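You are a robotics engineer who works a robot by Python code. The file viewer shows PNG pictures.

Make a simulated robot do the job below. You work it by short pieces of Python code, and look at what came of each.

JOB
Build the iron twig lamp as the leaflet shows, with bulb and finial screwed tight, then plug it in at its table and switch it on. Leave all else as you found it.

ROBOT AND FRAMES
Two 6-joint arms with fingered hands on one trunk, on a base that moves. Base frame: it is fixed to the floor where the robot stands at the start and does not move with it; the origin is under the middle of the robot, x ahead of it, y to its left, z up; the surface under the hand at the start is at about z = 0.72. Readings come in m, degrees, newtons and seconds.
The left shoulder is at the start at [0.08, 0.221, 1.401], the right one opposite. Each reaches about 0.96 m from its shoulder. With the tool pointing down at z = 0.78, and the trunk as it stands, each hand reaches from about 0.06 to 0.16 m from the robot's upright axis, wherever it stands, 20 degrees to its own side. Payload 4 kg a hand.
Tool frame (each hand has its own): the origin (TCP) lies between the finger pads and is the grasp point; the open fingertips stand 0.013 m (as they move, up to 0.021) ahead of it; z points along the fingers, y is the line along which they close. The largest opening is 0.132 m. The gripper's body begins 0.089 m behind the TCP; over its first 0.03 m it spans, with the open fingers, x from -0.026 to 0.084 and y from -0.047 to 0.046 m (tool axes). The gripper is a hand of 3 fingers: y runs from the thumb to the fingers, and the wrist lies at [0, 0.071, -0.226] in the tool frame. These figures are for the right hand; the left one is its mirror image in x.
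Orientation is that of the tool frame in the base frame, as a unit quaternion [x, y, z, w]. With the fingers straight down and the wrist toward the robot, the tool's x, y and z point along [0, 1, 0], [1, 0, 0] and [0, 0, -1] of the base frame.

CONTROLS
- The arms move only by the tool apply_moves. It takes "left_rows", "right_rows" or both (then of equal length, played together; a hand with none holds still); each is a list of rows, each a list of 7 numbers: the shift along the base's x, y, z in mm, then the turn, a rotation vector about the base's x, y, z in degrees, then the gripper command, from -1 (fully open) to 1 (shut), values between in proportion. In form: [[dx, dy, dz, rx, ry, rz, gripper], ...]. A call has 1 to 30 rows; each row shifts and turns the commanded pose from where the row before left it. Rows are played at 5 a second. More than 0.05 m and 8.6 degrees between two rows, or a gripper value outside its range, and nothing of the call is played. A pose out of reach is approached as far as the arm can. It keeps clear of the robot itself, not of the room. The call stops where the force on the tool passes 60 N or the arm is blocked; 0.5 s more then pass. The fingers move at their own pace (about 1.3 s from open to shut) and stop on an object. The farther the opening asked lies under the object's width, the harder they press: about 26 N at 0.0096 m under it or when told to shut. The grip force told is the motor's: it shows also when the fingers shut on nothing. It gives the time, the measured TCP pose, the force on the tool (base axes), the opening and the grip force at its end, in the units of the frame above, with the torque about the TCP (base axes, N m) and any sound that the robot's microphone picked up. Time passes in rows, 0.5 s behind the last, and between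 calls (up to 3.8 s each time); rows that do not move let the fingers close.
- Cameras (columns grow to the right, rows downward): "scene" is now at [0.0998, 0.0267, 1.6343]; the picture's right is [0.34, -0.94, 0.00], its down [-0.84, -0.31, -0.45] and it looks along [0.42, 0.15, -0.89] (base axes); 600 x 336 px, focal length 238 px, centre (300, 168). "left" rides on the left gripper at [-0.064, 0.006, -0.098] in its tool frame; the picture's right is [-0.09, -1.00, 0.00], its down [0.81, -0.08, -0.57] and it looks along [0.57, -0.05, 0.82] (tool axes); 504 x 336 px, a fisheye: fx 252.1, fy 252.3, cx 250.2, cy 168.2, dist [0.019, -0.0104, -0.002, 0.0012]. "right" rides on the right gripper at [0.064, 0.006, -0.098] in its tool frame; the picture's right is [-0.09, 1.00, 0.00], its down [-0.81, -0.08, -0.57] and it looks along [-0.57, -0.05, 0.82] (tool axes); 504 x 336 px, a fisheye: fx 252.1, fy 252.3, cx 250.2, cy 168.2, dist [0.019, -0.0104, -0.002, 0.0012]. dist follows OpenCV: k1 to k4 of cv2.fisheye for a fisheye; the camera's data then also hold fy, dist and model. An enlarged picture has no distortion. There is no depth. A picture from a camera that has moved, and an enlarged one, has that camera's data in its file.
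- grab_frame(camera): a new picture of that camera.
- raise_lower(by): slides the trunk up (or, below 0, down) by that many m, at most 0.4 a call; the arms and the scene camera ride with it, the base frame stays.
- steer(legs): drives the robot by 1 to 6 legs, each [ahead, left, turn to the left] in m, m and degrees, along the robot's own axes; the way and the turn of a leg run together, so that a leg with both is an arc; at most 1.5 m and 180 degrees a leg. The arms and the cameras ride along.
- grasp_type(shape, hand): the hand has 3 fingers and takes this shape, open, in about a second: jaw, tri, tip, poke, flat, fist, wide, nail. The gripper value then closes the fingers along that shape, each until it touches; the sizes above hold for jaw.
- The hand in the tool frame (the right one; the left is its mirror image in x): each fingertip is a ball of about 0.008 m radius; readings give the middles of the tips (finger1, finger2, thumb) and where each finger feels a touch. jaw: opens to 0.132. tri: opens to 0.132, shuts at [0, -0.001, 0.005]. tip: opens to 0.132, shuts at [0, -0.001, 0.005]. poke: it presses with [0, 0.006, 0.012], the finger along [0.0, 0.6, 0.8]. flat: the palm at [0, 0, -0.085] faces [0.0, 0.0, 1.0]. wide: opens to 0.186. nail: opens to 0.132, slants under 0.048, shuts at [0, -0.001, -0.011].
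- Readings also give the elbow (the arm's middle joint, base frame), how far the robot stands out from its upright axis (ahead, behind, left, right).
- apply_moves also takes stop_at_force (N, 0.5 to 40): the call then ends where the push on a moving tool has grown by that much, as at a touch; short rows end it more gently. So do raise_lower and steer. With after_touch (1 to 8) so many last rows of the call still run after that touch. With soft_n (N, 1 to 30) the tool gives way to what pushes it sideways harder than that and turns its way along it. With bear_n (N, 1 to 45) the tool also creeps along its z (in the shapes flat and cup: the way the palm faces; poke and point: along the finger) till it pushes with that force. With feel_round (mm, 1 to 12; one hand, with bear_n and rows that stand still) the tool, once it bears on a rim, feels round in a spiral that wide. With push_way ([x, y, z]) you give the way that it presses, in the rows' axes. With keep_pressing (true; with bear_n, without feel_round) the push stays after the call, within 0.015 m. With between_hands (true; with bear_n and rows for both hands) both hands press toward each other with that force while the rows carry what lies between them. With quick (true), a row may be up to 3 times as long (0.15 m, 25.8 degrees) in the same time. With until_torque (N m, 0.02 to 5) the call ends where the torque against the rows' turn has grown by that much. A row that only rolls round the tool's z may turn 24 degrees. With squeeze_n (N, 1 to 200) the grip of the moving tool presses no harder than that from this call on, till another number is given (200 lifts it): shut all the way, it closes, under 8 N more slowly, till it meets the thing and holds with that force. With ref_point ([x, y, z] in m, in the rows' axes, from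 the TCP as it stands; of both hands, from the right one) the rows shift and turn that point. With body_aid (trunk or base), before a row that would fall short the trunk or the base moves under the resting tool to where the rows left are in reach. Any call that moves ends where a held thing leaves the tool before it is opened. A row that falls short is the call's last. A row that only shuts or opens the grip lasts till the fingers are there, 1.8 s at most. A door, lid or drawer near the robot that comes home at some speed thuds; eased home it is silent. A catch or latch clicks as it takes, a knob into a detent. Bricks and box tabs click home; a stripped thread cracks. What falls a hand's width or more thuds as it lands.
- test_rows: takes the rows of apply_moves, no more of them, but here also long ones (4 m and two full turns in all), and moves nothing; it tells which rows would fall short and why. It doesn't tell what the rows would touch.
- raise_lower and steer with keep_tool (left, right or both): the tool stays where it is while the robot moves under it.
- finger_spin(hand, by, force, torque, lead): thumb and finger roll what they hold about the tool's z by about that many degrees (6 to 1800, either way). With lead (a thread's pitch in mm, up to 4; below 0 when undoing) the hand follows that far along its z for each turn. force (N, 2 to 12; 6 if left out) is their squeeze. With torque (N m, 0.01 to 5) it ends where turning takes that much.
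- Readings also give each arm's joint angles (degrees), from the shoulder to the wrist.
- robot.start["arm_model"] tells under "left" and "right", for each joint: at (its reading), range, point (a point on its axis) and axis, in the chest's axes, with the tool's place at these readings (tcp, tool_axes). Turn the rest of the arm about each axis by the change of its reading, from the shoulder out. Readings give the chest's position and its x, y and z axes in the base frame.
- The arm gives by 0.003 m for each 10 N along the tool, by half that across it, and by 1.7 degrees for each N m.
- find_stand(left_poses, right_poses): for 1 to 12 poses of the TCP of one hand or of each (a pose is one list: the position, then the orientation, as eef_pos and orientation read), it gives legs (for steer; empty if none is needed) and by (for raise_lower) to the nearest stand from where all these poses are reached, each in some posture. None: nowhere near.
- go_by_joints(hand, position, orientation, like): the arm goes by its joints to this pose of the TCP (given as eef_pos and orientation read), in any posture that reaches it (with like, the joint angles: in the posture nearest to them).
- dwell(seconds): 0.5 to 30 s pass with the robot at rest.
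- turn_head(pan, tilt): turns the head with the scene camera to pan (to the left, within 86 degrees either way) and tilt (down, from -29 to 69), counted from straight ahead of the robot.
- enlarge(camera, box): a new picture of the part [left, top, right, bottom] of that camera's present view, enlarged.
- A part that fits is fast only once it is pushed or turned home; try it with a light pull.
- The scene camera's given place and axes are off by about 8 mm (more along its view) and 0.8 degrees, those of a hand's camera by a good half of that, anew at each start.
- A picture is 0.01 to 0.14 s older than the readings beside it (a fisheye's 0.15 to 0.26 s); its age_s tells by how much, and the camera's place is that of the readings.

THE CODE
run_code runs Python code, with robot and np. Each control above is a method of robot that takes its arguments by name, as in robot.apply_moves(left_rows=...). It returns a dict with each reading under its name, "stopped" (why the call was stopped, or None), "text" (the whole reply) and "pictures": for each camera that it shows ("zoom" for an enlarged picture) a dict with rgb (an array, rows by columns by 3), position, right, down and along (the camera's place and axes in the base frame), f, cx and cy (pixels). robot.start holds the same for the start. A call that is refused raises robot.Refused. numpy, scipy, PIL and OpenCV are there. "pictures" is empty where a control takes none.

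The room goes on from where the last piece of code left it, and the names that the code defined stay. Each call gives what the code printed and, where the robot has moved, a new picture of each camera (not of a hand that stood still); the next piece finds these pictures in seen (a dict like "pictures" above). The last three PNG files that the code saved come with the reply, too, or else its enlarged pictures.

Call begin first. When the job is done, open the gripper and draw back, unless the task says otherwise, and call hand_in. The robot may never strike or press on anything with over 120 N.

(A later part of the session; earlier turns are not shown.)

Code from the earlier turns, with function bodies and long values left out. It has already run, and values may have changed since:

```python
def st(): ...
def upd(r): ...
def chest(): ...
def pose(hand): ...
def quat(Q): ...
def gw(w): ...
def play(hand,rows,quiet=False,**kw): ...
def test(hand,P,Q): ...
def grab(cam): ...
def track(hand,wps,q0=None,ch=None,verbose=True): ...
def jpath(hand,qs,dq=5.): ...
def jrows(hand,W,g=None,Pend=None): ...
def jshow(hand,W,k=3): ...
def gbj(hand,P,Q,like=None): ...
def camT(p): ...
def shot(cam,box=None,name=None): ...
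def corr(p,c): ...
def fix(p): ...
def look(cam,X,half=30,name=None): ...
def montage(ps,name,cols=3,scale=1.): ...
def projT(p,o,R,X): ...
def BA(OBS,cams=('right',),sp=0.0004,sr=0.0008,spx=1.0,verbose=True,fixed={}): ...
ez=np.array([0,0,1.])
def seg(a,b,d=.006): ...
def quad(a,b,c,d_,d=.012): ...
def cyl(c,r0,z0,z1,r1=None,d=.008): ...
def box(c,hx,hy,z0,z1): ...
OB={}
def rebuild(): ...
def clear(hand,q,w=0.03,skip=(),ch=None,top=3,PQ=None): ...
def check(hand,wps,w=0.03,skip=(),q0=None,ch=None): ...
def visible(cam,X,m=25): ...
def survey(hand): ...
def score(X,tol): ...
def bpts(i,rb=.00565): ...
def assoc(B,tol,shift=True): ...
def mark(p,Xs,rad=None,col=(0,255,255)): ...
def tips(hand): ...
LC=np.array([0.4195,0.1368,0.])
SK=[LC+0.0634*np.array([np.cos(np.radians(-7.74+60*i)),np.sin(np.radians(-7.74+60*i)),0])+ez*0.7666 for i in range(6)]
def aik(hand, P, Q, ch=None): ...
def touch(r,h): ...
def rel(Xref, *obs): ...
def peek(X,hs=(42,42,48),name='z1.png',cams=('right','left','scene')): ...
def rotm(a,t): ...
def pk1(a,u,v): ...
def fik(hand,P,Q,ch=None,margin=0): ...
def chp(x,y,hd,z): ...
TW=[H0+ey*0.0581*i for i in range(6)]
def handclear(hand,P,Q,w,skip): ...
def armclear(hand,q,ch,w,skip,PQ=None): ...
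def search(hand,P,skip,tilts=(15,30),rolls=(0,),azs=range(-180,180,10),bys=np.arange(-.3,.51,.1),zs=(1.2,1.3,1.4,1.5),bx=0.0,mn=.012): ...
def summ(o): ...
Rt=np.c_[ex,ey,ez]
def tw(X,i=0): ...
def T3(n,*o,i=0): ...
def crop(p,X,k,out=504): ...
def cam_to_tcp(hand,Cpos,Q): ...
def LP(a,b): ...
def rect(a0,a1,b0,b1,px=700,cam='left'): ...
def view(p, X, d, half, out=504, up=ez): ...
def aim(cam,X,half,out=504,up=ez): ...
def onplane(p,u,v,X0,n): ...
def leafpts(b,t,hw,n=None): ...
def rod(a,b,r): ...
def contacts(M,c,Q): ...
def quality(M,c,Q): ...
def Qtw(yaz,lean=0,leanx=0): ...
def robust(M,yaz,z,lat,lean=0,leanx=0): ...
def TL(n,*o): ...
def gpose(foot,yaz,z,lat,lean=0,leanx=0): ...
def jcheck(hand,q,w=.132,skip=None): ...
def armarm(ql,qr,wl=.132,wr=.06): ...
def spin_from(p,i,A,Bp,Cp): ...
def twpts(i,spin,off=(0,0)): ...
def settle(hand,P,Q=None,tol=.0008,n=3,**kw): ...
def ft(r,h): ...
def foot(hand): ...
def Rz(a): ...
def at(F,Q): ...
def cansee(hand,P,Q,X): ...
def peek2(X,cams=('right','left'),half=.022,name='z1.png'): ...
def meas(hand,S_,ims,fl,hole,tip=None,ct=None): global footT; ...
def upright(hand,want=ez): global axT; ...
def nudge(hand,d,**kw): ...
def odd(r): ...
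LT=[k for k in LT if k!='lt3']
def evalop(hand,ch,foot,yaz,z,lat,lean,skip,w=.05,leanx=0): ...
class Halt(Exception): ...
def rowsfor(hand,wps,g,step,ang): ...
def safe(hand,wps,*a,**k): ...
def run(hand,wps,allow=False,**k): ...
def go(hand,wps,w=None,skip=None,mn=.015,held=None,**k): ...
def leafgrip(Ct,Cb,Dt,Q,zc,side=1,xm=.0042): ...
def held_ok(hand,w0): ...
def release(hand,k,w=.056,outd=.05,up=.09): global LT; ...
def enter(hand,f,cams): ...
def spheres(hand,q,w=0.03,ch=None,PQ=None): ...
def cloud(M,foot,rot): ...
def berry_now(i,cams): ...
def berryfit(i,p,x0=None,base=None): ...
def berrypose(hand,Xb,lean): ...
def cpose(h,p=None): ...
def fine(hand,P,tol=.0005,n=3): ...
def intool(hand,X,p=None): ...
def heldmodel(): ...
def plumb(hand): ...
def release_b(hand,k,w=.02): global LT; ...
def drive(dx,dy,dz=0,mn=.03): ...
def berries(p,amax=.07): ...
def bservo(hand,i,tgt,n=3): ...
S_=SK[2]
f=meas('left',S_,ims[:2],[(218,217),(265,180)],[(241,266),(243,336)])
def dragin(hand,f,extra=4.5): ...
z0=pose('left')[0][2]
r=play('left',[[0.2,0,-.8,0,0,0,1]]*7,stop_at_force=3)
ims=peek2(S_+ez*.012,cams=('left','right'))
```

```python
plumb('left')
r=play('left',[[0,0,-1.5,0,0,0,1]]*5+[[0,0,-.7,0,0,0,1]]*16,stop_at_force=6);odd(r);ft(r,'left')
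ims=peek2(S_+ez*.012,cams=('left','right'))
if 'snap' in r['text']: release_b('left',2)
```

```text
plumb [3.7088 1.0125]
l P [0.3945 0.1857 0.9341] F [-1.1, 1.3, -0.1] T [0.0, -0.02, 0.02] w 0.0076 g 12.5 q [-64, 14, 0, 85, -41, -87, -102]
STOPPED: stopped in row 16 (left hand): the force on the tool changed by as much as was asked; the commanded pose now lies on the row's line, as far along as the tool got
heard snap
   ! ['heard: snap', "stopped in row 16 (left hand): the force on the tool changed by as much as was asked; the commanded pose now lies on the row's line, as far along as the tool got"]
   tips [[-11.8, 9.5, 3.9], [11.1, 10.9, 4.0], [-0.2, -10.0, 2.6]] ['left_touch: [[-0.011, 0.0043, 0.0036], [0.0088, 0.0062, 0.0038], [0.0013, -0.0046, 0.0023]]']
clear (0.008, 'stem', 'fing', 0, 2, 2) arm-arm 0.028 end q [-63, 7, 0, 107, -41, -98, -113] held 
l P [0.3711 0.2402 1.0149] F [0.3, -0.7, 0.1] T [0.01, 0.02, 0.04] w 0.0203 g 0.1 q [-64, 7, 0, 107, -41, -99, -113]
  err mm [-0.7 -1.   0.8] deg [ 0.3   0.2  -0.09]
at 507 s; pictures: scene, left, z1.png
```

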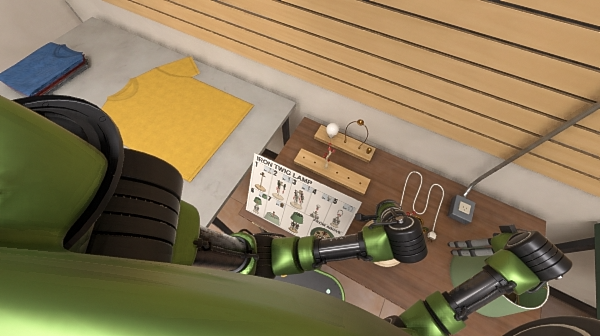

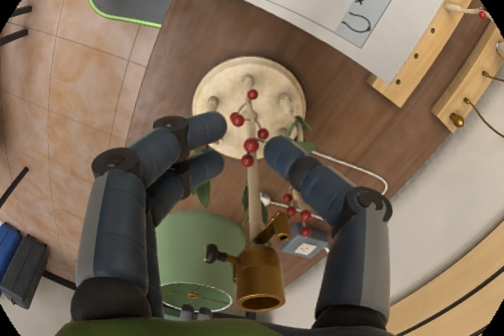

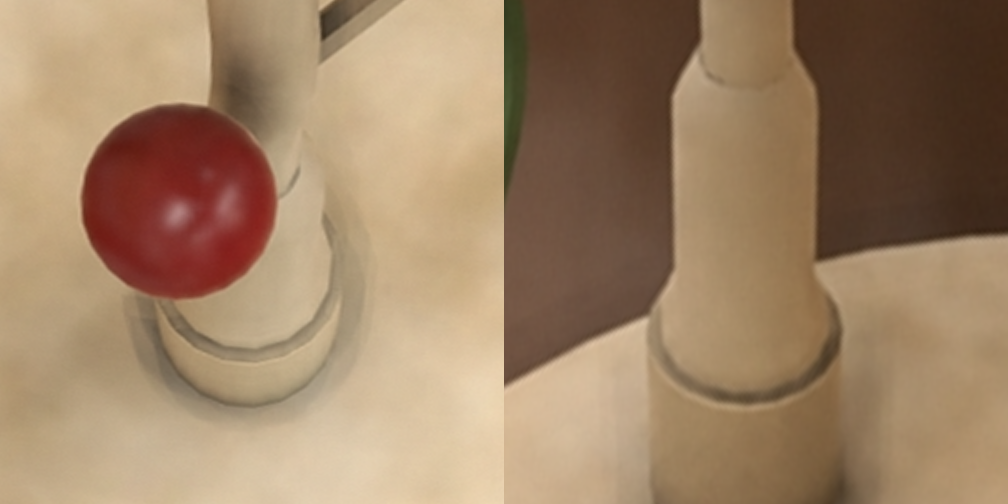

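```python
Ql=pose('left')[1]
go('left',[((0.38,0.26,1.08),Ql),((0.52,0.42,1.12),Rz(5)@Ql),((0.62,0.68,1.04),Rz(15)@Ql)],quiet=True,g=-1)
Pg,Qg=gpose(TW[3],179,161,6.7,0)
print(evalop('right',chest(),TW[3],179,161,6.7,0,LT+['tw3'],.03))
Qr=pose('right')[1]
go('right',[((0.57,0.03,1.06),Rz(12)@Qr),((0.60,0.30,1.06),Qg),(Pg+ez*.09,Qg),(Pg+ez*.03,Qg)],w=.132,g=gw(.03),mn=.005);upd(robot.dwell(seconds=.5))
p=aim('right',TW[3]+ez*.14,.045);Xb,x=berryfit(3,p);print([intool('right',x,p) for x in Xb[:3]])
p2=aim('left',TW[3]+ez*.15,.045);Xb2,x2=berryfit(3,p2)
montage([mark(p,Xb),mark(p2,Xb2)],'z1.png')
```

```text
clear (0.069, 'stem', 'tip', 0, 1, 5) arm-arm 0.086 end q [7, 13, 0, 104, -14, -77, -158] held 
  err mm [-0.4  2.4  0. ] deg [-0.33  0.01  0.04]
([-33, 32, 0, 53, -31, -57, -128], [(0.106, 'harp', 'fing'), (0.117, 'leaflet', 'fore')])
clear (0.048, 'stem', 'tip', 0, 3, 13) arm-arm 0.075 end q [-33, 31, 0, 60, -29, -62, -131] held 
r P [0.6553 0.4595 0.9401] F [1.5, -0.1, 0.4] T [0.01, -0.01, -0.01] w 0.0289 g 0.2 q [-33, 30, 0, 62, -28, -63, -132]
  err mm [ 0.9  1.4 -0.6] deg [0.09 0.07 0.02]
fit 6 [-1.6 -0.6  1. ] [-0.3 -0.4 -1.7] 2.4
[array([-9.2,  4.1, 29.6]), array([ 8.8,  3.6, 31.6]), array([-16.5, -11.7,  20.3])]
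fit 6 [ 1.2 -1.  -0.2] [-0.1 -1.  -2.9] 5.3
at 518 s; pictures: scene, right, left, z1.png
```

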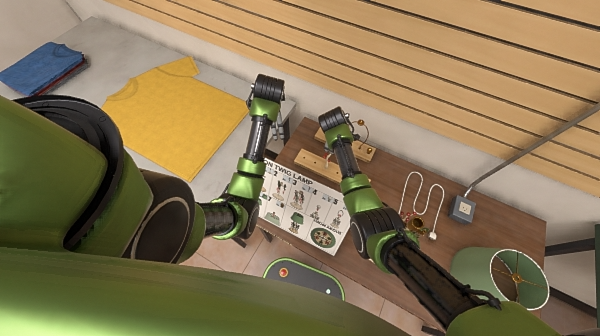

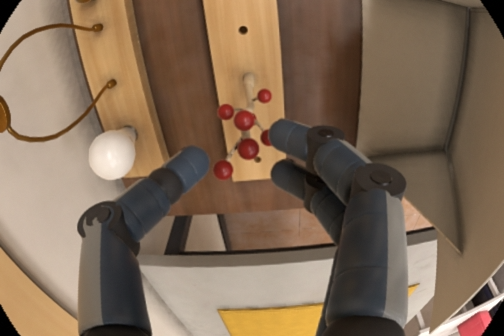

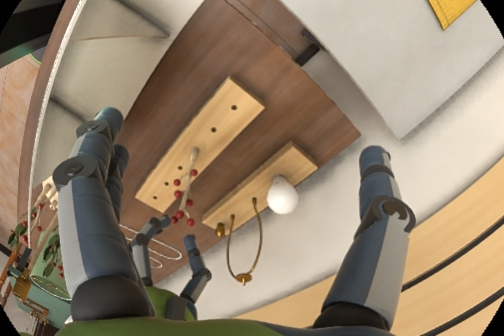

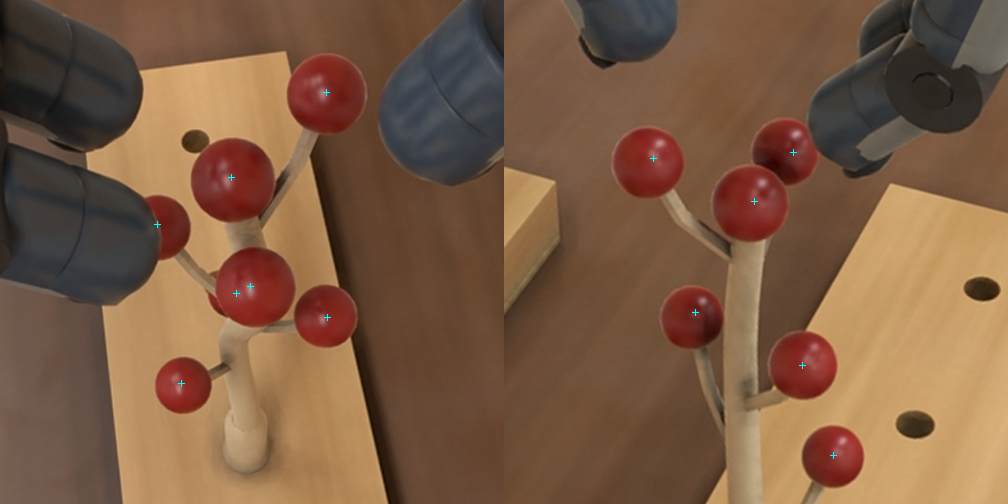

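```python
Xb=bservo('right',3,(0,1.0,10),2);Xb=bservo('right',3,(0,1.0,3.8),3)
montage([mark(aim('right',pose('right')[0],.035),tips('right'),.008),aim('left',TW[3]+ez*.16,.04)],'z1.png')
```

```text
fit 6 [-1.6 -0.3  0.5] [-0.3 -0.4 -1.8] 3.2
   mid [-0.45  3.75 31.1 ]
fit 5 [-2.  -2.1 -0.5] [ 0.3 -0.2  0.7] 1.3
   mid [ 0.75  0.1  10.1 ]
fit 6 [-0.1 -0.7  0.2] [0.4 0.1 0.7] 0.9
   mid [-2.15  1.3  10.05]
fit 6 [-1.5 -0.2 -0.2] [0.2 0.  0.8] 1.7
   mid [0.15 0.5  4.35]
at 523 s; pictures: scene, right, z1.png
```

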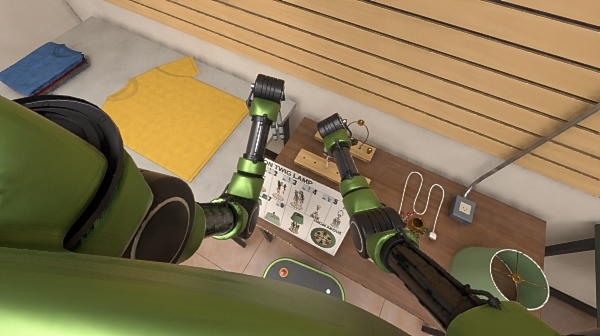

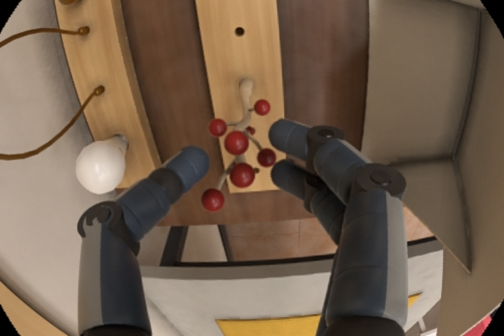

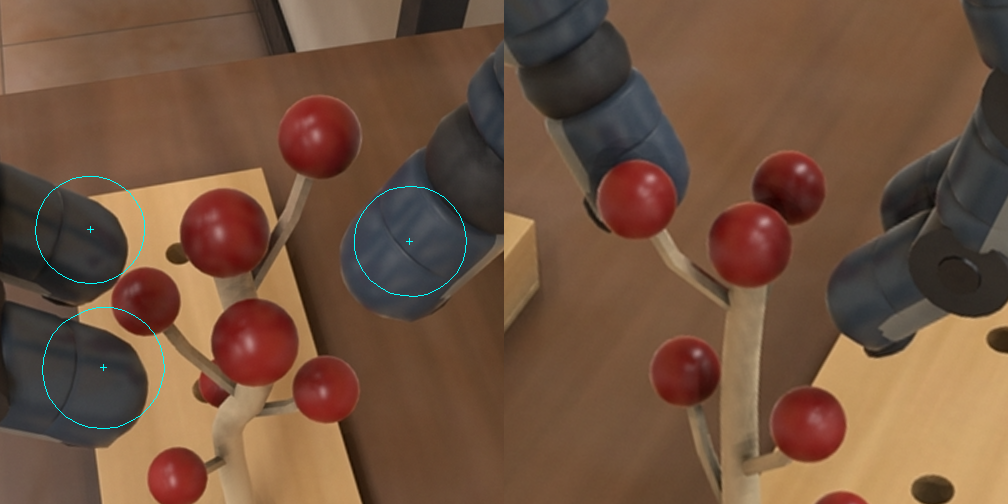

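```python
for w_ in (.016,.011,.006,.0):
    r=play('right',[[0,0,0,0,0,0,gw(w_)]]*3,squeeze_n=8,quiet=True);ft(r,'right')
r=play('right',[[0,0,0,0,0,0,1]]*3,squeeze_n=12,quiet=True);ft(r,'right')
Pgr,Qgr=pose('right');footT=Qgr.T@(TW[3]-Pgr);pivT=np.array([-.009,-.0025,.0045]);axT=(pivT-footT)/np.linalg.norm(pivT-footT);print(footT,Qgr@axT)
a=aim('right',Pgr,.035)
montage([a,aim('left',TW[3]+ez*.16,.04)],'z1.png')
```

```text
tips [[11.6, 14.8, 5.0], [-12.5, 14.7, 5.6], [0.0, -14.8, 2.9]] []
   tips [[11.2, 12.0, 5.0], [-11.0, 12.1, 4.3], [-0.8, -13.3, 4.3]] ['right_touch: [[0.0097, 0.0038, 0.006], [-0.011, 0.0042, 0.0057], [-0.0006, -0.0061, 0.0036]]']
   tips [[11.7, 9.2, 4.1], [-12.4, 10.6, 3.5], [0.3, -12.2, 2.8]] ['right_touch: [[0.0105, 0.0037, 0.0039], [-0.011, 0.0037, 0.0047], [-0.0006, -0.006, 0.0038]]']
   tips [[11.7, 9.2, 4.1], [-12.4, 10.6, 3.5], [0.3, -12.2, 2.8]] ['right_touch: [[0.0095, 0.0032, 0.0044], [-0.0112, 0.0038, 0.0061], [0.0001, -0.0061, 0.0033]]']
   tips [[11.7, 9.2, 4.1], [-12.5, 9.9, 4.5], [0.3, -11.4, 2.7]] ['right_touch: [[0.0094, 0.0043, 0.0046], [-0.0109, 0.0039, 0.0043], [0.0, -0.006, 0.0033]]']
[-0.0061 -0.0018  0.1666] [0.0081 0.0158 0.9998]
at 528 s; pictures: scene, right, z1.png
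```

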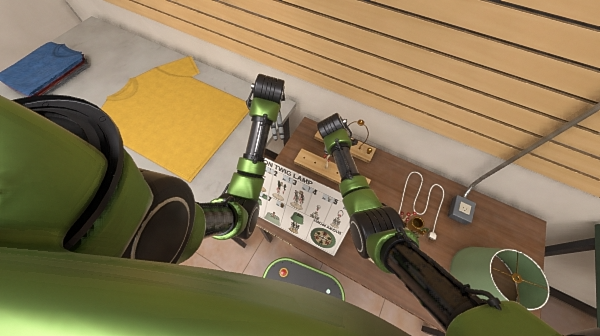

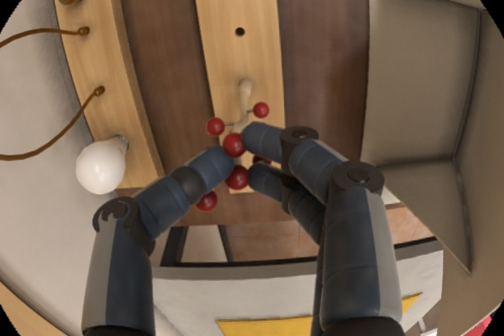

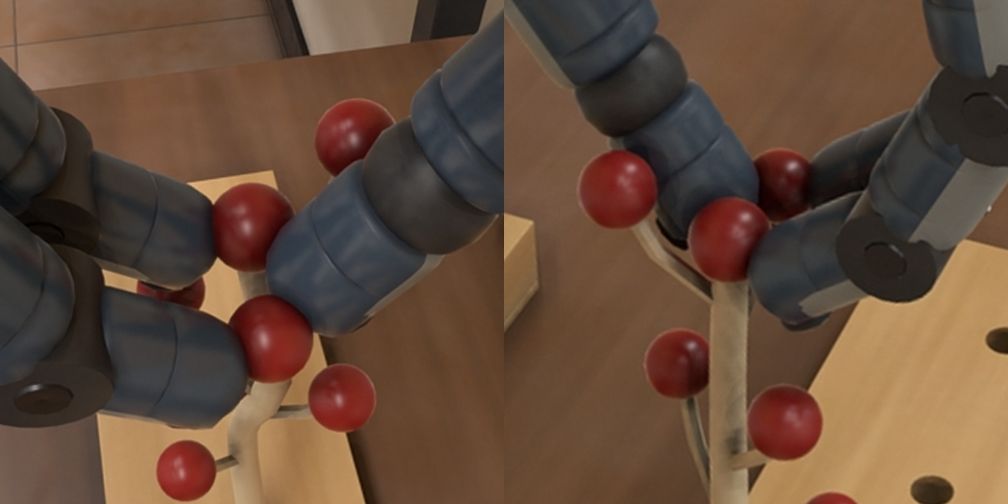

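```python
del OB['tw3'];rebuild()
S_=SK[4];yaz_now=np.degrees(np.arctan2(*(Rt.T@Qgr[:,1])[1::-1]));Qp=Rz(153-yaz_now)@upright('right')
wps=[at(TW[3]+ez*.04,Qgr),at([.62,.33,.84],Qgr),at([.585,.14,.87],Rz(-8)@Qgr),at([.51,.02,.84],Rz(-20)@Qgr),at([.41,.005,.82],Rz(-30)@Qgr),at([.36,.045,.805],Qp),at(S_+ez*.027,Qp)]
if not safe('right',wps,.02,LT,.004,heldmodel()[1:]): raise Halt
r=play('right',[[0,0,2.5,0,0,0,1]]*8+[[0,0,5,0,0,0,1]]*4,stop_at_force=4);ft(r,'right');held_ok('right',.008)
r=go('right',wps[1:],held=heldmodel(),mn=.004,step=.014,ang=3);ft(r,'right')
Ql=pose('left')[1]
go('left',[((0.56,0.42,1.08),Rz(-10)@Ql),((0.49,0.29,1.05),Rz(-25)@Ql)],w=.132,quiet=True)
upd(robot.dwell(seconds=.5))
ims=peek2(S_+ez*.015,cams=('right','left','scene'),half=.025)
```

```text
axis [0.0081 0.0158 0.9998] turn deg 1.0191788329210691
clear (0.023, 'lt3', 'fing', 6, 3, 3) arm-arm 0.09 end q [11, -27, 0, 129, -15, -65, -155] held (0.008, 'rack', 0, 1)
  TEST: right hand would fall short: row 19, 20, 21 (row 19: the arm would meet the robot's body; short by 0.028 m and 2.0 degrees; another posture of the arm reaches the last pose; with body_aid the robot looks for a place from which the rows are in reach)
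Traceback (most recent call last):
  File "code134", line 5, in <module>
    if not safe('right',wps,.02,LT,.004,heldmodel()[1:]): raise Halt
                                                          ^^^^^^^^^^
Halt
at 528 s; pictures: scene
```

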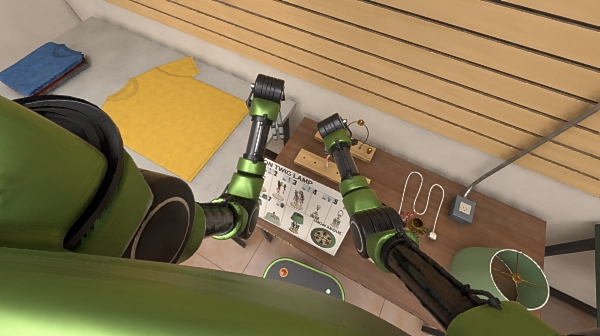

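```python
print(evalop('right',chp(0.0,.27,0,1.50),SK[4],153,161,6.7,0,LT,.02))
r=play('right',[[0,0,2.5,0,0,0,1]]*8+[[0,0,5,0,0,0,1]]*4,stop_at_force=4);ft(r,'right');held_ok('right',.008)
r=go('right',[at([.62,.33,.84],Qgr),at([.60,.13,.87],Rz(-10)@Qgr)],held=heldmodel(),mn=.004,step=.014,ang=3);ft(r,'right')
drive(-.03,-.11);ft(st(),'right');held_ok('right',.008)
wps=[at([.50,.01,.84],Rz(-20)@Qgr),at([.41,.01,.82],Rz(-28)@Qgr),at([.362,.048,.805],Qp),at(S_+ez*.027,Qp)]
r=go('right',wps,held=heldmodel(),mn=.004,step=.014,ang=3);ft(r,'right')
```

```text
([-17, -20, 0, 120, -31, -75, -127], [(0.014, 'lt3', 'fing'), (0.018, 'stem', 'fing')])
r P [0.6528 0.4589 0.9531] F [0.0, 0.5, -0.8] T [0.01, -0.02, 0.01] w 0.0095 g 11.3 q [-33, 29, 0, 65, -28, -65, -133]
   tips [[11.7, 9.2, 4.1], [-11.5, 9.8, 4.8], [0.3, -11.4, 2.7]] ['right_touch: [[0.009, 0.0044, 0.0042], [-0.0104, 0.0045, 0.0035], [0.0003, -0.0062, 0.0038]]']
clear (0.08, 'stem', 'fore', 1, 14, 16) arm-arm 0.097 end q [2, 9, 0, 108, -11, -79, -165] held (0.026, 'rack', 0, 1)
r P [0.5962 0.1245 1.0371] F [0.9, -1.1, -0.4] T [0.0, 0.03, -0.01] w 0.0089 g 12.2 q [2, 9, 0, 109, -10, -80, -165]
  err mm [-0.4 -0.   0.5] deg [-0.1  -0.06  0.04]
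   tips [[11.7, 9.2, 4.1], [-11.9, 9.2, 3.9], [-0.2, -11.8, 3.2]] ['right_touch: [[0.0082, 0.0041, 0.0039], [-0.0106, 0.0028, 0.0046], [0.0, -0.0059, 0.0035]]']
drive clear (0.063, 'leaflet', 'tip')
[0.003, 0.2695, 0.0] [0.0058, 0.2716, 1.5007]
l P [0.591  0.5721 1.039 ] F [0.6, 0.0, 0.1] T [-0.04, -0.01, 0.01] w 0.1317 g 0.1 q [7, 12, 0, 106, -14, -77, -158]
r P [0.5678 0.0135 1.0359] F [0.3, -0.1, -0.1] T [0.01, -0.03, 0.0] w 0.0088 g 12.0 q [2, 9, 0, 109, -10, -79, -165]
   tips [[11.7, 9.2, 4.1], [-11.8, 9.4, 3.9], [-0.9, -11.3, 3.0]] ['right_touch: [[0.0098, 0.0043, 0.0031], [-0.0109, 0.0044, 0.0051], [-0.0001, -0.006, 0.0037]]']
clear (0.023, 'lt3', 'fing', 3, 3, 3) arm-arm 0.265 end q [-17, -21, 0, 125, -30, -78, -129] held (0.009, 'base', 3, 3)
r P [0.3739 0.081  0.9602] F [0.0, 0.5, -0.4] T [0.02, 0.0, -0.01] w 0.0088 g 12.2 q [-17, -22, 0, 126, -30, -78, -129]
  err mm [0.4 0.4 0.1] deg [ 0.01  0.14 -0.01]
   tips [[11.7, 9.2, 4.1], [-11.8, 9.4, 3.9], [-0.9, -11.3, 3.0]] ['right_touch: [[0.0092, 0.0045, 0.0035], [-0.0111, 0.0037, 0.0051], [0.0, -0.0057, 0.0038]]']
at 544 s; pictures: scene, right, left
```

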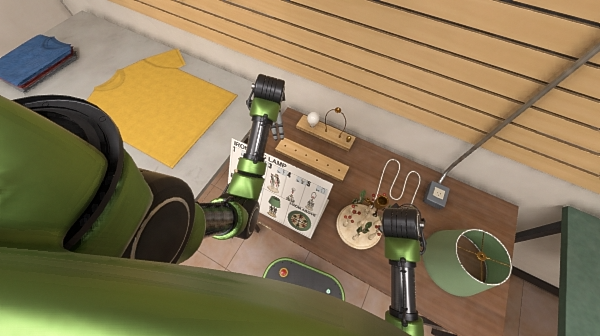

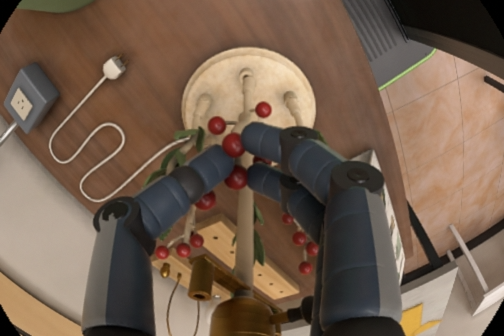

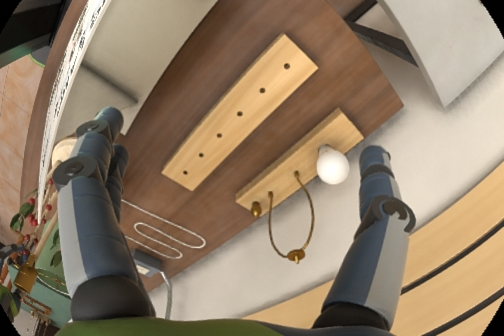

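```python
Ql=pose('left')[1]
go('left',[((0.55,0.40,1.08),Rz(-10)@Ql),((0.49,0.285,1.05),Rz(-25)@Ql)],w=.132,quiet=True)
upd(robot.dwell(seconds=.5))
ims=peek2(S_+ez*.015,cams=('right','left','scene'),half=.025)
```

```text
clear (0.06, 'leaflet', 'tip', 1, 10, 11) arm-arm 0.103 end q [-31, 5, 0, 115, -21, -84, -148] held 
  err mm [-0.7  1.1 -1.2] deg [0.1  0.06 0.1 ]
at 548 s; pictures: scene, left, z1.png
```

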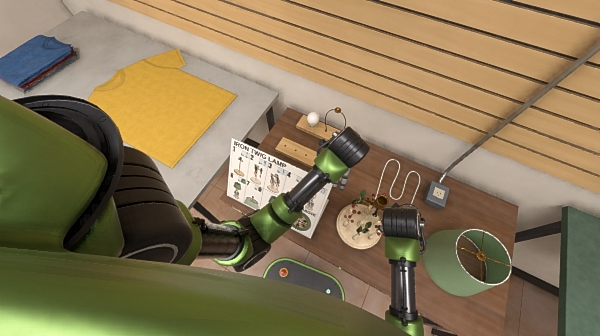

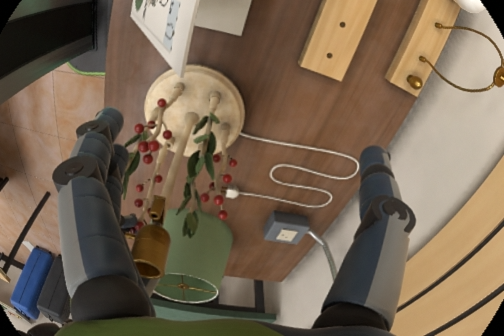

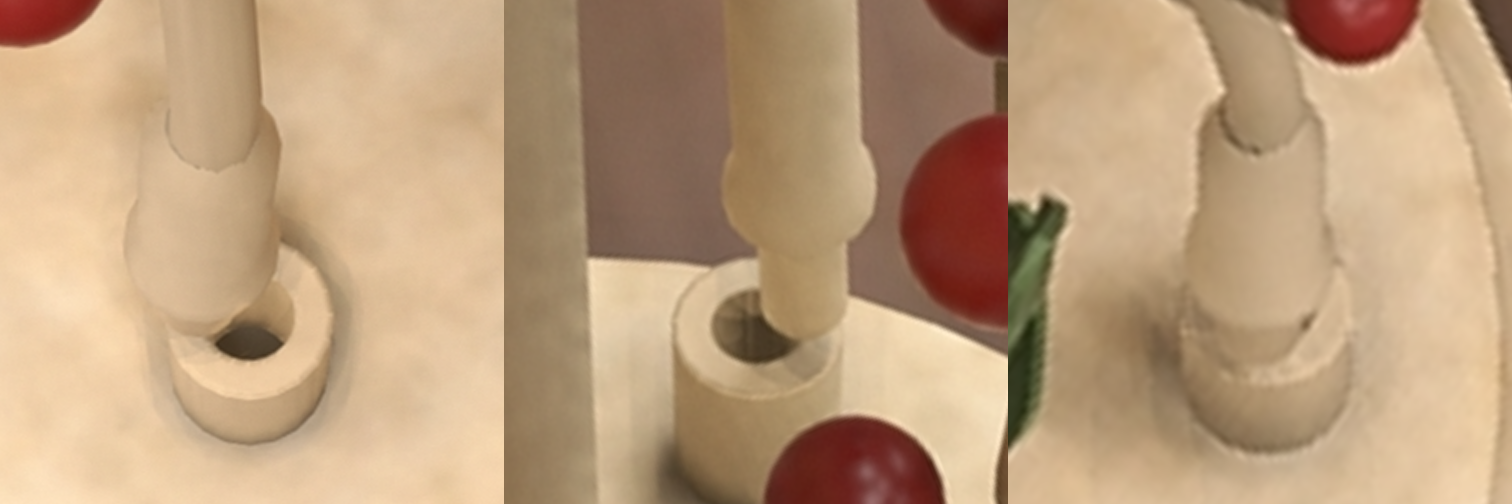

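```python
import inspect
f=meas('right',S_,ims[:2],[(202,245),(295,186)],[(249,318),(254,326)])
print(f)
Qp=upright('right')
go('right',[at(S_+ez*.0215,Qp)],mn=.003,step=.003,ang=1,stop_at_force=3)
ims=peek2(S_+ez*0.01,['right','left','scene'],0.025)
```

```text
flange [-3.14  3.17 25.65] [0.04 0.04]
hole abs [-0.0015 -0.0019 -0.0006]
footT [-0.0061 -0.0018  0.1666] -> [-0.0052  0.003   0.1704]
[-0.0031  0.0032  0.0256]
axis [ 0.0245 -0.0172  0.9996] turn deg 1.714752750534856
clear (0.022, 'lt3', 'fing', 0, 1, 1) arm-arm 0.1 end q [-18, -22, 0, 125, -32, -77, -127] held 
r P [0.3725 0.0794 0.9568] F [0.1, -0.5, -0.1] T [0.03, -0.01, -0.02] w 0.0088 g 12.2 q [-18, -22, 0, 126, -32, -76, -127]
  err mm [-0.9 -1.3 -1.5] deg [-0.23  0.25  0.39]
at 548 s; pictures: scene, z1.png
```

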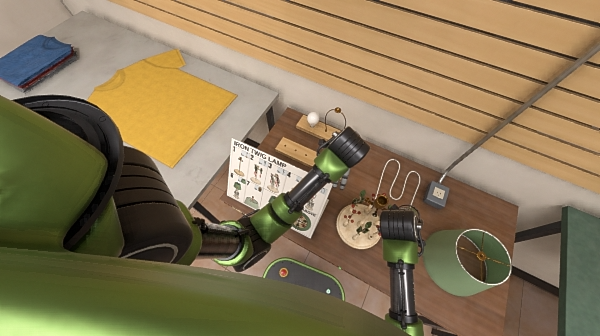

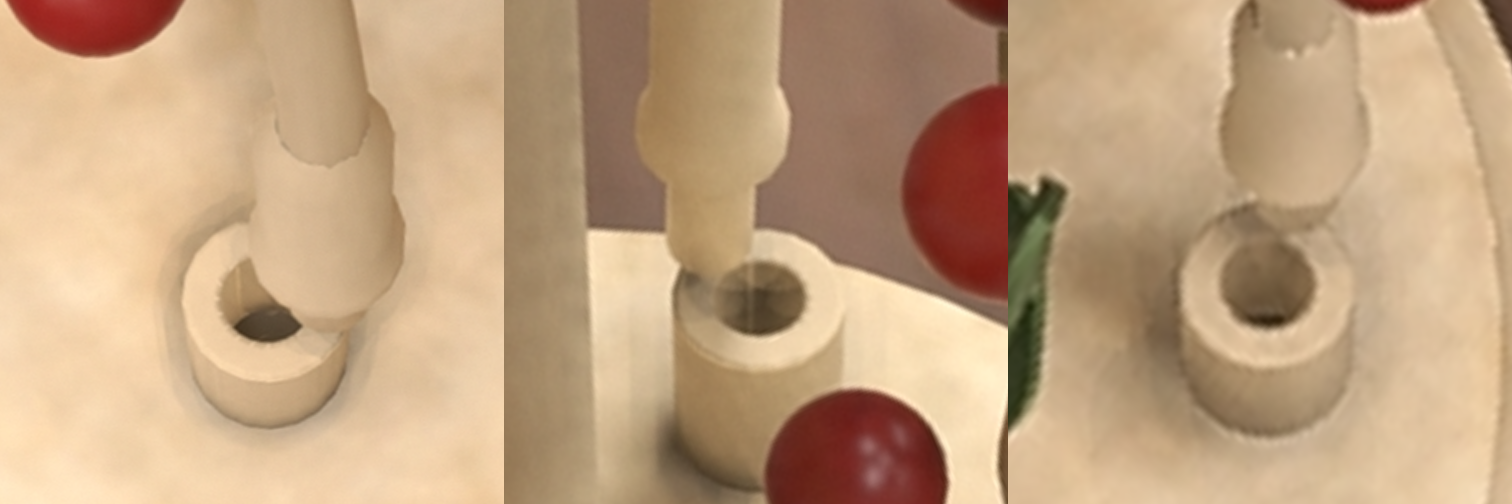

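```python
f=meas('right',S_,ims[:2],[(328,250),(209,130)],[(262,300),(256,297)])
r=nudge('right',[-f[0]*1000*.85,-f[1]*1000*.85,0],quiet=True,stop_at_force=2);odd(r)
ims=peek2(S_+ez*0.01,['right','left','scene'],0.025)
```

```text
flange [ 3.14 -5.42 22.16] [0.2 0.2]
hole abs [-0.0009 -0.002  -0.0005]
footT [-0.0052  0.003   0.1704] -> [-0.005  -0.003   0.1703]
at 549 s; pictures: scene, right, z1.png
```

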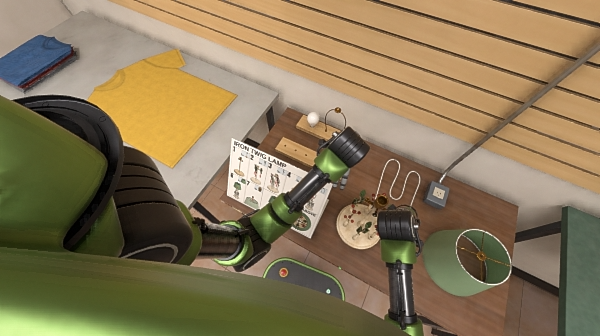

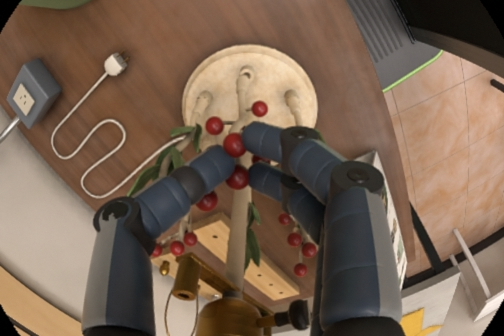

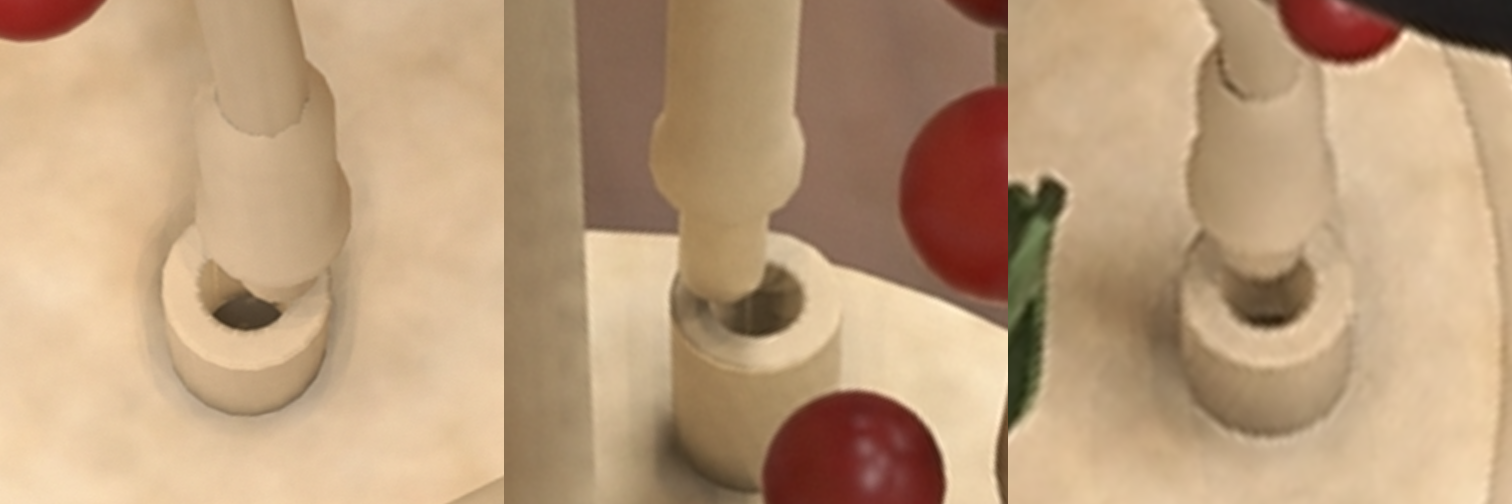

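```python
f=meas('right',S_,ims[:2],[(277,222),(223,158)],[(244,286),(254,298)])
r=nudge('right',[-f[0]*1000*.8,-f[1]*1000*.8,0],quiet=True,stop_at_force=2);odd(r)
ims=peek2(S_+ez*0.01,['right','left','scene'],0.025)
```

```text
flange [ 2.38 -2.17 21.39] [0.05 0.05]
hole abs [-0.0009 -0.0003  0.0013]
footT [-0.005  -0.003   0.1703] -> [-0.0035 -0.0051  0.1718]
at 550 s; pictures: scene, z1.png
```

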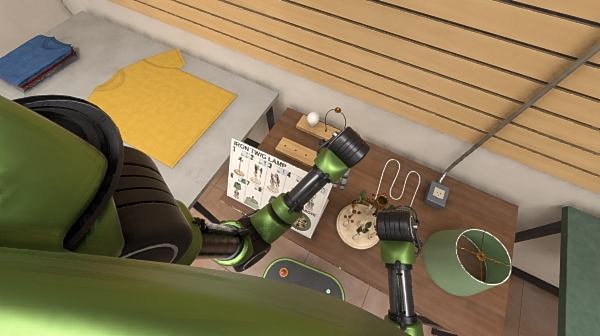

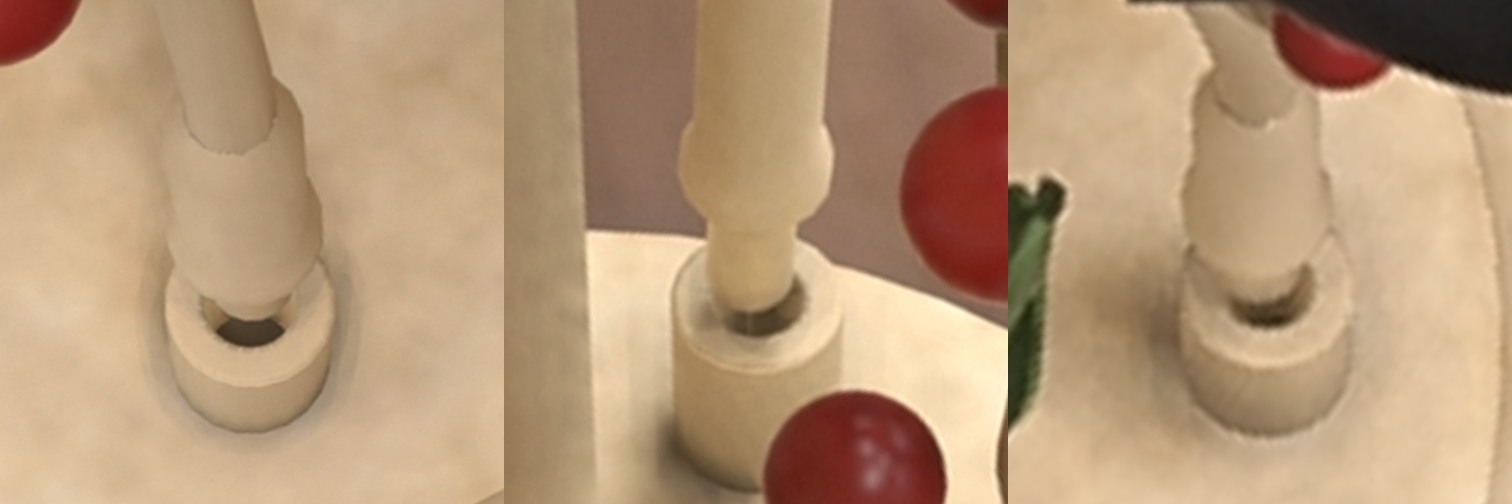

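```python
z0=pose('right')[0][2]
r=play('right',[[0,0,-.8,0,0,0,1]]*12,stop_at_force=1.5);odd(r)
print(z0,pose('right')[0])
ims=peek2(S_+ez*0.01,['right','left','scene'],0.025)
```

```text
r P [0.3678 0.0868 0.9503] F [-0.3, 0.1, 0.1] T [-0.04, 0.04, 0.01] w 0.0088 g 11.8 q [-20, -23, 0, 125, -33, -76, -125]
0.9588 [0.3678 0.0868 0.9503]
at 553 s; pictures: scene, right, z1.png
```

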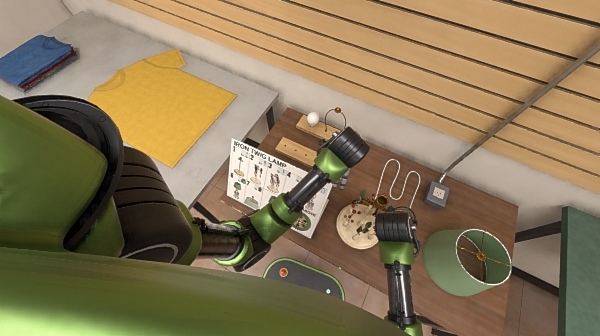

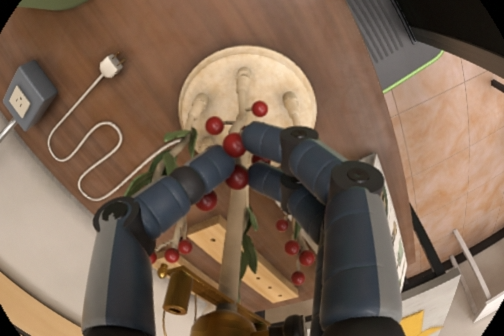

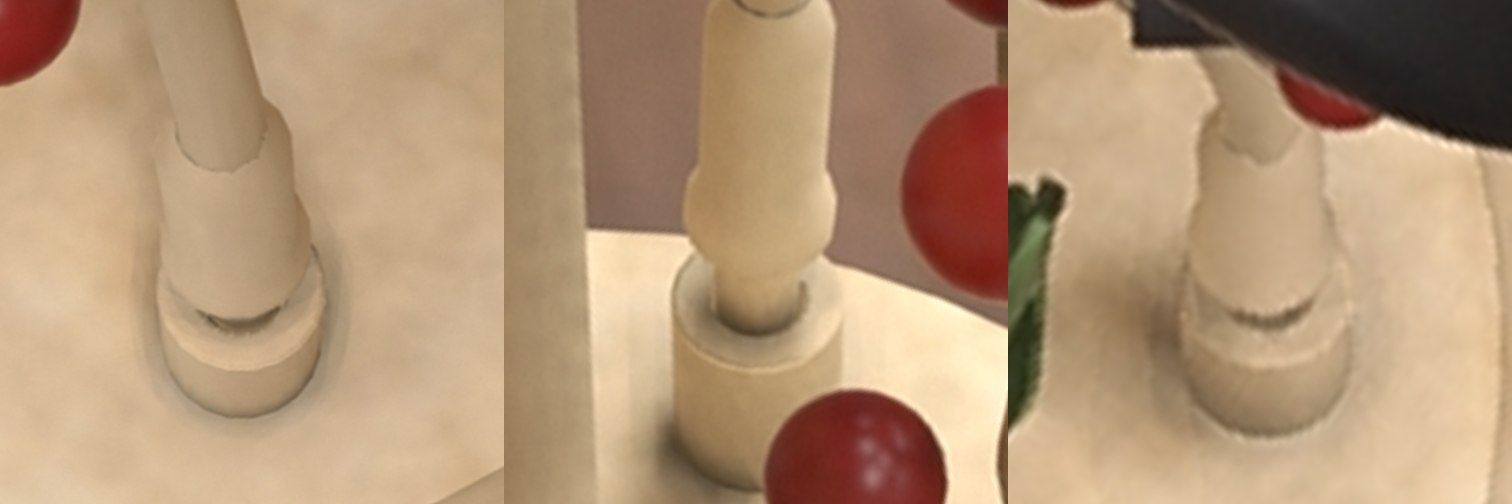

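```python
plumb('right')
r=play('right',[[0,0,-1.5,0,0,0,1]]*4+[[0,0,-.7,0,0,0,1]]*18,stop_at_force=6);odd(r)
print(r['text'][:900])
ims=peek2(S_+ez*0.01,['right','left','scene'],0.025)
```

```text
plumb [ 5.6026 -6.1337]
r P [0.3738 0.0814 0.9371] F [-0.5, 2.0, 0.5] T [-0.03, 0.0, 0.01] w 0.0089 g 12.1 q [-18, -22, 0, 122, -33, -73, -125]
STOPPED: stopped in row 16 (right hand): the force on the tool changed by as much as was asked; the commanded pose now lies on the row's line, as far along as the tool got
heard snap
   ! ['heard: snap', "stopped in row 16 (right hand): the force on the tool changed by as much as was asked; the commanded pose now lies on the row's line, as far along as the tool got"]
clock: 557.6
left_eef_pos: [0.4895, 0.2857, 1.0501]
left_orientation: [0.735, -0.677, 0.027, 0.004]
left_contact_force: [-0.7, 0.0, 0.0]
left_torque: [-0.01, -0.02, -0.01]
left_width: 0.1317
left_grasp_force: 0.1
left_shape: jaw
left_fingertips: [[-0.0125, 0.0739, 0.0052], [0.0123, 0.0747, 0.0048], [0.0002, -0.0748, 0.005]]
left_joint angles: [-31.4, 5.1, 0.0, 115.9, -21.4, -84.3, -148.0]
left_elbow: [0.1433, 0.4544, 1.1287]
right_eef_pos: [0.3738, 0.0814, 0.9371]
right_orientation: [-0.467, 0.884, -0.01, 0.015]
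right_contact_force: [-0.5, 2.0, 0.5]
right_torque: [-0.03, 0.0, 0.01]
right_width: 0.0089
right_grasp_force: 12.1
right_shape: jaw
right_fingertips: [[0.0117, 0.0092, 0.0041], [-0.0118, 0.0093, 0.0041], [-0.0009, -0.0113, 0.003]]
right_touch: [[0.0095, 0.0045, 0.0043], [-0.0113, 0.0035, 0.005], [0.0009, -0.006, 0.0038]]
right_joint angles: [-18.0, -22.5, 0.0, 122.4, -32.8, -73.4
at 558 s; pictures: scene, right, z1.png
```

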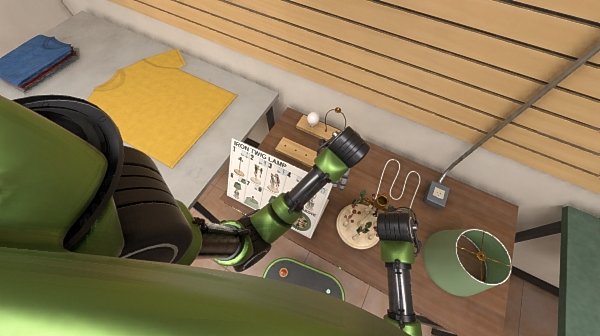

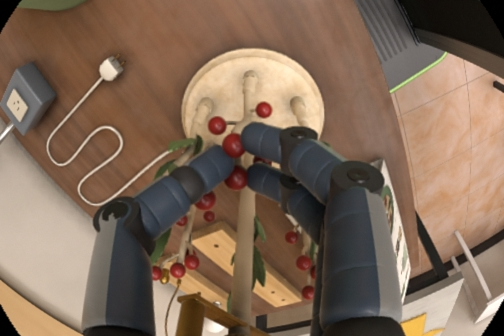

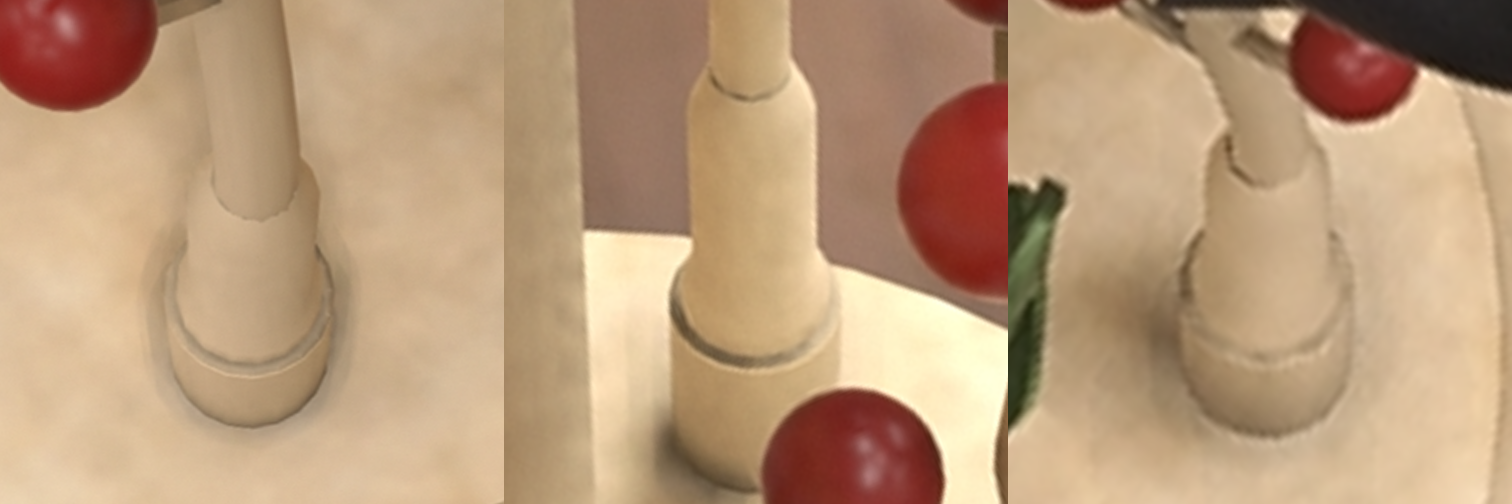

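```python
release_b('right',4)
print(pose('right')[0])
ims=[aim(c,np.array([*LC[:2],0.86]),0.13) for c in ['right','left','scene']];montage(ims,'z1.png',3)
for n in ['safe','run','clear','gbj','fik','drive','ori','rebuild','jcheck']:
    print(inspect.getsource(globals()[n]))
```

```text
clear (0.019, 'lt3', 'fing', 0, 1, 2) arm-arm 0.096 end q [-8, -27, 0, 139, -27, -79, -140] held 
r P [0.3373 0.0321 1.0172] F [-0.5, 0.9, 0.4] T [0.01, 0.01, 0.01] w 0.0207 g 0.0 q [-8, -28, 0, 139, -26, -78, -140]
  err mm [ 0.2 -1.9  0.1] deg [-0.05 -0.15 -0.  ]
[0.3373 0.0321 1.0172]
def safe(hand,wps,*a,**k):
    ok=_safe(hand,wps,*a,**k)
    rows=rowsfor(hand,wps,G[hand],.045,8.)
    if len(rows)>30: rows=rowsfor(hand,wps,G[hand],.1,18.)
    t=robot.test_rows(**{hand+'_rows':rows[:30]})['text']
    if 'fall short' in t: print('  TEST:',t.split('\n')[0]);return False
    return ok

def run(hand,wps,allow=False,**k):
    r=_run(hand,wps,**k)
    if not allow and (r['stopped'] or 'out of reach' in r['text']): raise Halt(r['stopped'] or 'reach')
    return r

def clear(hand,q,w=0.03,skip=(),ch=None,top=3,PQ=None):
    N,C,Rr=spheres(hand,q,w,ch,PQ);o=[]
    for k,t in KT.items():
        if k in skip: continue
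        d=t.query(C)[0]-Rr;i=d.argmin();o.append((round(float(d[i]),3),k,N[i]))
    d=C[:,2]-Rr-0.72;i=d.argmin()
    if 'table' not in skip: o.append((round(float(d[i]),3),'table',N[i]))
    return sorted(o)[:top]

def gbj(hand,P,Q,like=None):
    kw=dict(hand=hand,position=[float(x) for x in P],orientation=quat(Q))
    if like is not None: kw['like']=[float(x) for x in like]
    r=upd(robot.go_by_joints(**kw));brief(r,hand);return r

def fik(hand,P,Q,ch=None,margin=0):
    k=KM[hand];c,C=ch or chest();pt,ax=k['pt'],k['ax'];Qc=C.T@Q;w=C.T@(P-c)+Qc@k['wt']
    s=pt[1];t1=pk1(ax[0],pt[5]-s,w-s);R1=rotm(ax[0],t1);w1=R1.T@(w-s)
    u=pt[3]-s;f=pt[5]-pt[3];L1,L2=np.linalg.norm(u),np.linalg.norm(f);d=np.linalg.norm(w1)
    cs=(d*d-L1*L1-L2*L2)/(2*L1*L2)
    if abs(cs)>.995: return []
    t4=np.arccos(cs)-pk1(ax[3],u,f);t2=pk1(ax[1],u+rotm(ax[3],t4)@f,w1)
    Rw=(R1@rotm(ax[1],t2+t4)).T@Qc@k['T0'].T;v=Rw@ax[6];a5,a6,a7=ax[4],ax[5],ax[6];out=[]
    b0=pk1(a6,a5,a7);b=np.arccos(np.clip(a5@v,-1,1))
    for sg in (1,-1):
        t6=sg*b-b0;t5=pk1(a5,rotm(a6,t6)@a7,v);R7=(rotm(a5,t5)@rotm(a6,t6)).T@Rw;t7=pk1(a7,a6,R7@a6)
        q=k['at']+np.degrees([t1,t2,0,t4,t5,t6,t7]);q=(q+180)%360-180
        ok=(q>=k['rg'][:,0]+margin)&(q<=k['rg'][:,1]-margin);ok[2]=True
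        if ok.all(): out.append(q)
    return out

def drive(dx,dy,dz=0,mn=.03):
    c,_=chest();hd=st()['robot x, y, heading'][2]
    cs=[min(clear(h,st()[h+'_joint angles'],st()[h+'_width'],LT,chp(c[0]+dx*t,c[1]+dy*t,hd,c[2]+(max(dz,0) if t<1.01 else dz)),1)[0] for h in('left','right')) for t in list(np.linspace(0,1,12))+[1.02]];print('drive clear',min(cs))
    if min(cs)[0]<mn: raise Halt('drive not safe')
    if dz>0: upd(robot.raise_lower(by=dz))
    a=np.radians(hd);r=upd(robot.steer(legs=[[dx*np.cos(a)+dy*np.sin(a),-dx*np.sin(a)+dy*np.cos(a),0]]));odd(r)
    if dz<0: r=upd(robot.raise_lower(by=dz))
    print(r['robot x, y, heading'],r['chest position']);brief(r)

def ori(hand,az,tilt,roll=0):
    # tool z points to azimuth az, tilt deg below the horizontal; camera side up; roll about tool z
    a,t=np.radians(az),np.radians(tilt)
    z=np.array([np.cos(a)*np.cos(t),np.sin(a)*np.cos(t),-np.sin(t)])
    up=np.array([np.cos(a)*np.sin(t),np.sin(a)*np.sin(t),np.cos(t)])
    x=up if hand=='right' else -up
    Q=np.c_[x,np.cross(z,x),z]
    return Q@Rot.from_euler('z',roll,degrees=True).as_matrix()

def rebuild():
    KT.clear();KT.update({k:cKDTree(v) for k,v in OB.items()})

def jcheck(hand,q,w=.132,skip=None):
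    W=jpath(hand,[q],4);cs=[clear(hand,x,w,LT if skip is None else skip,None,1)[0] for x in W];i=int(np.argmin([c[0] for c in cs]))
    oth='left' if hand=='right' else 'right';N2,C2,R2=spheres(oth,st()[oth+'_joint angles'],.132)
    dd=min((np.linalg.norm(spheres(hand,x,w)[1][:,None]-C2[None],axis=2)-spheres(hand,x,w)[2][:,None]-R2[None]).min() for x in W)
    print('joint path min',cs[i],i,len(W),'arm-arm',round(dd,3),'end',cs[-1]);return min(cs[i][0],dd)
at 565 s; pictures: scene, right, z1.png
```

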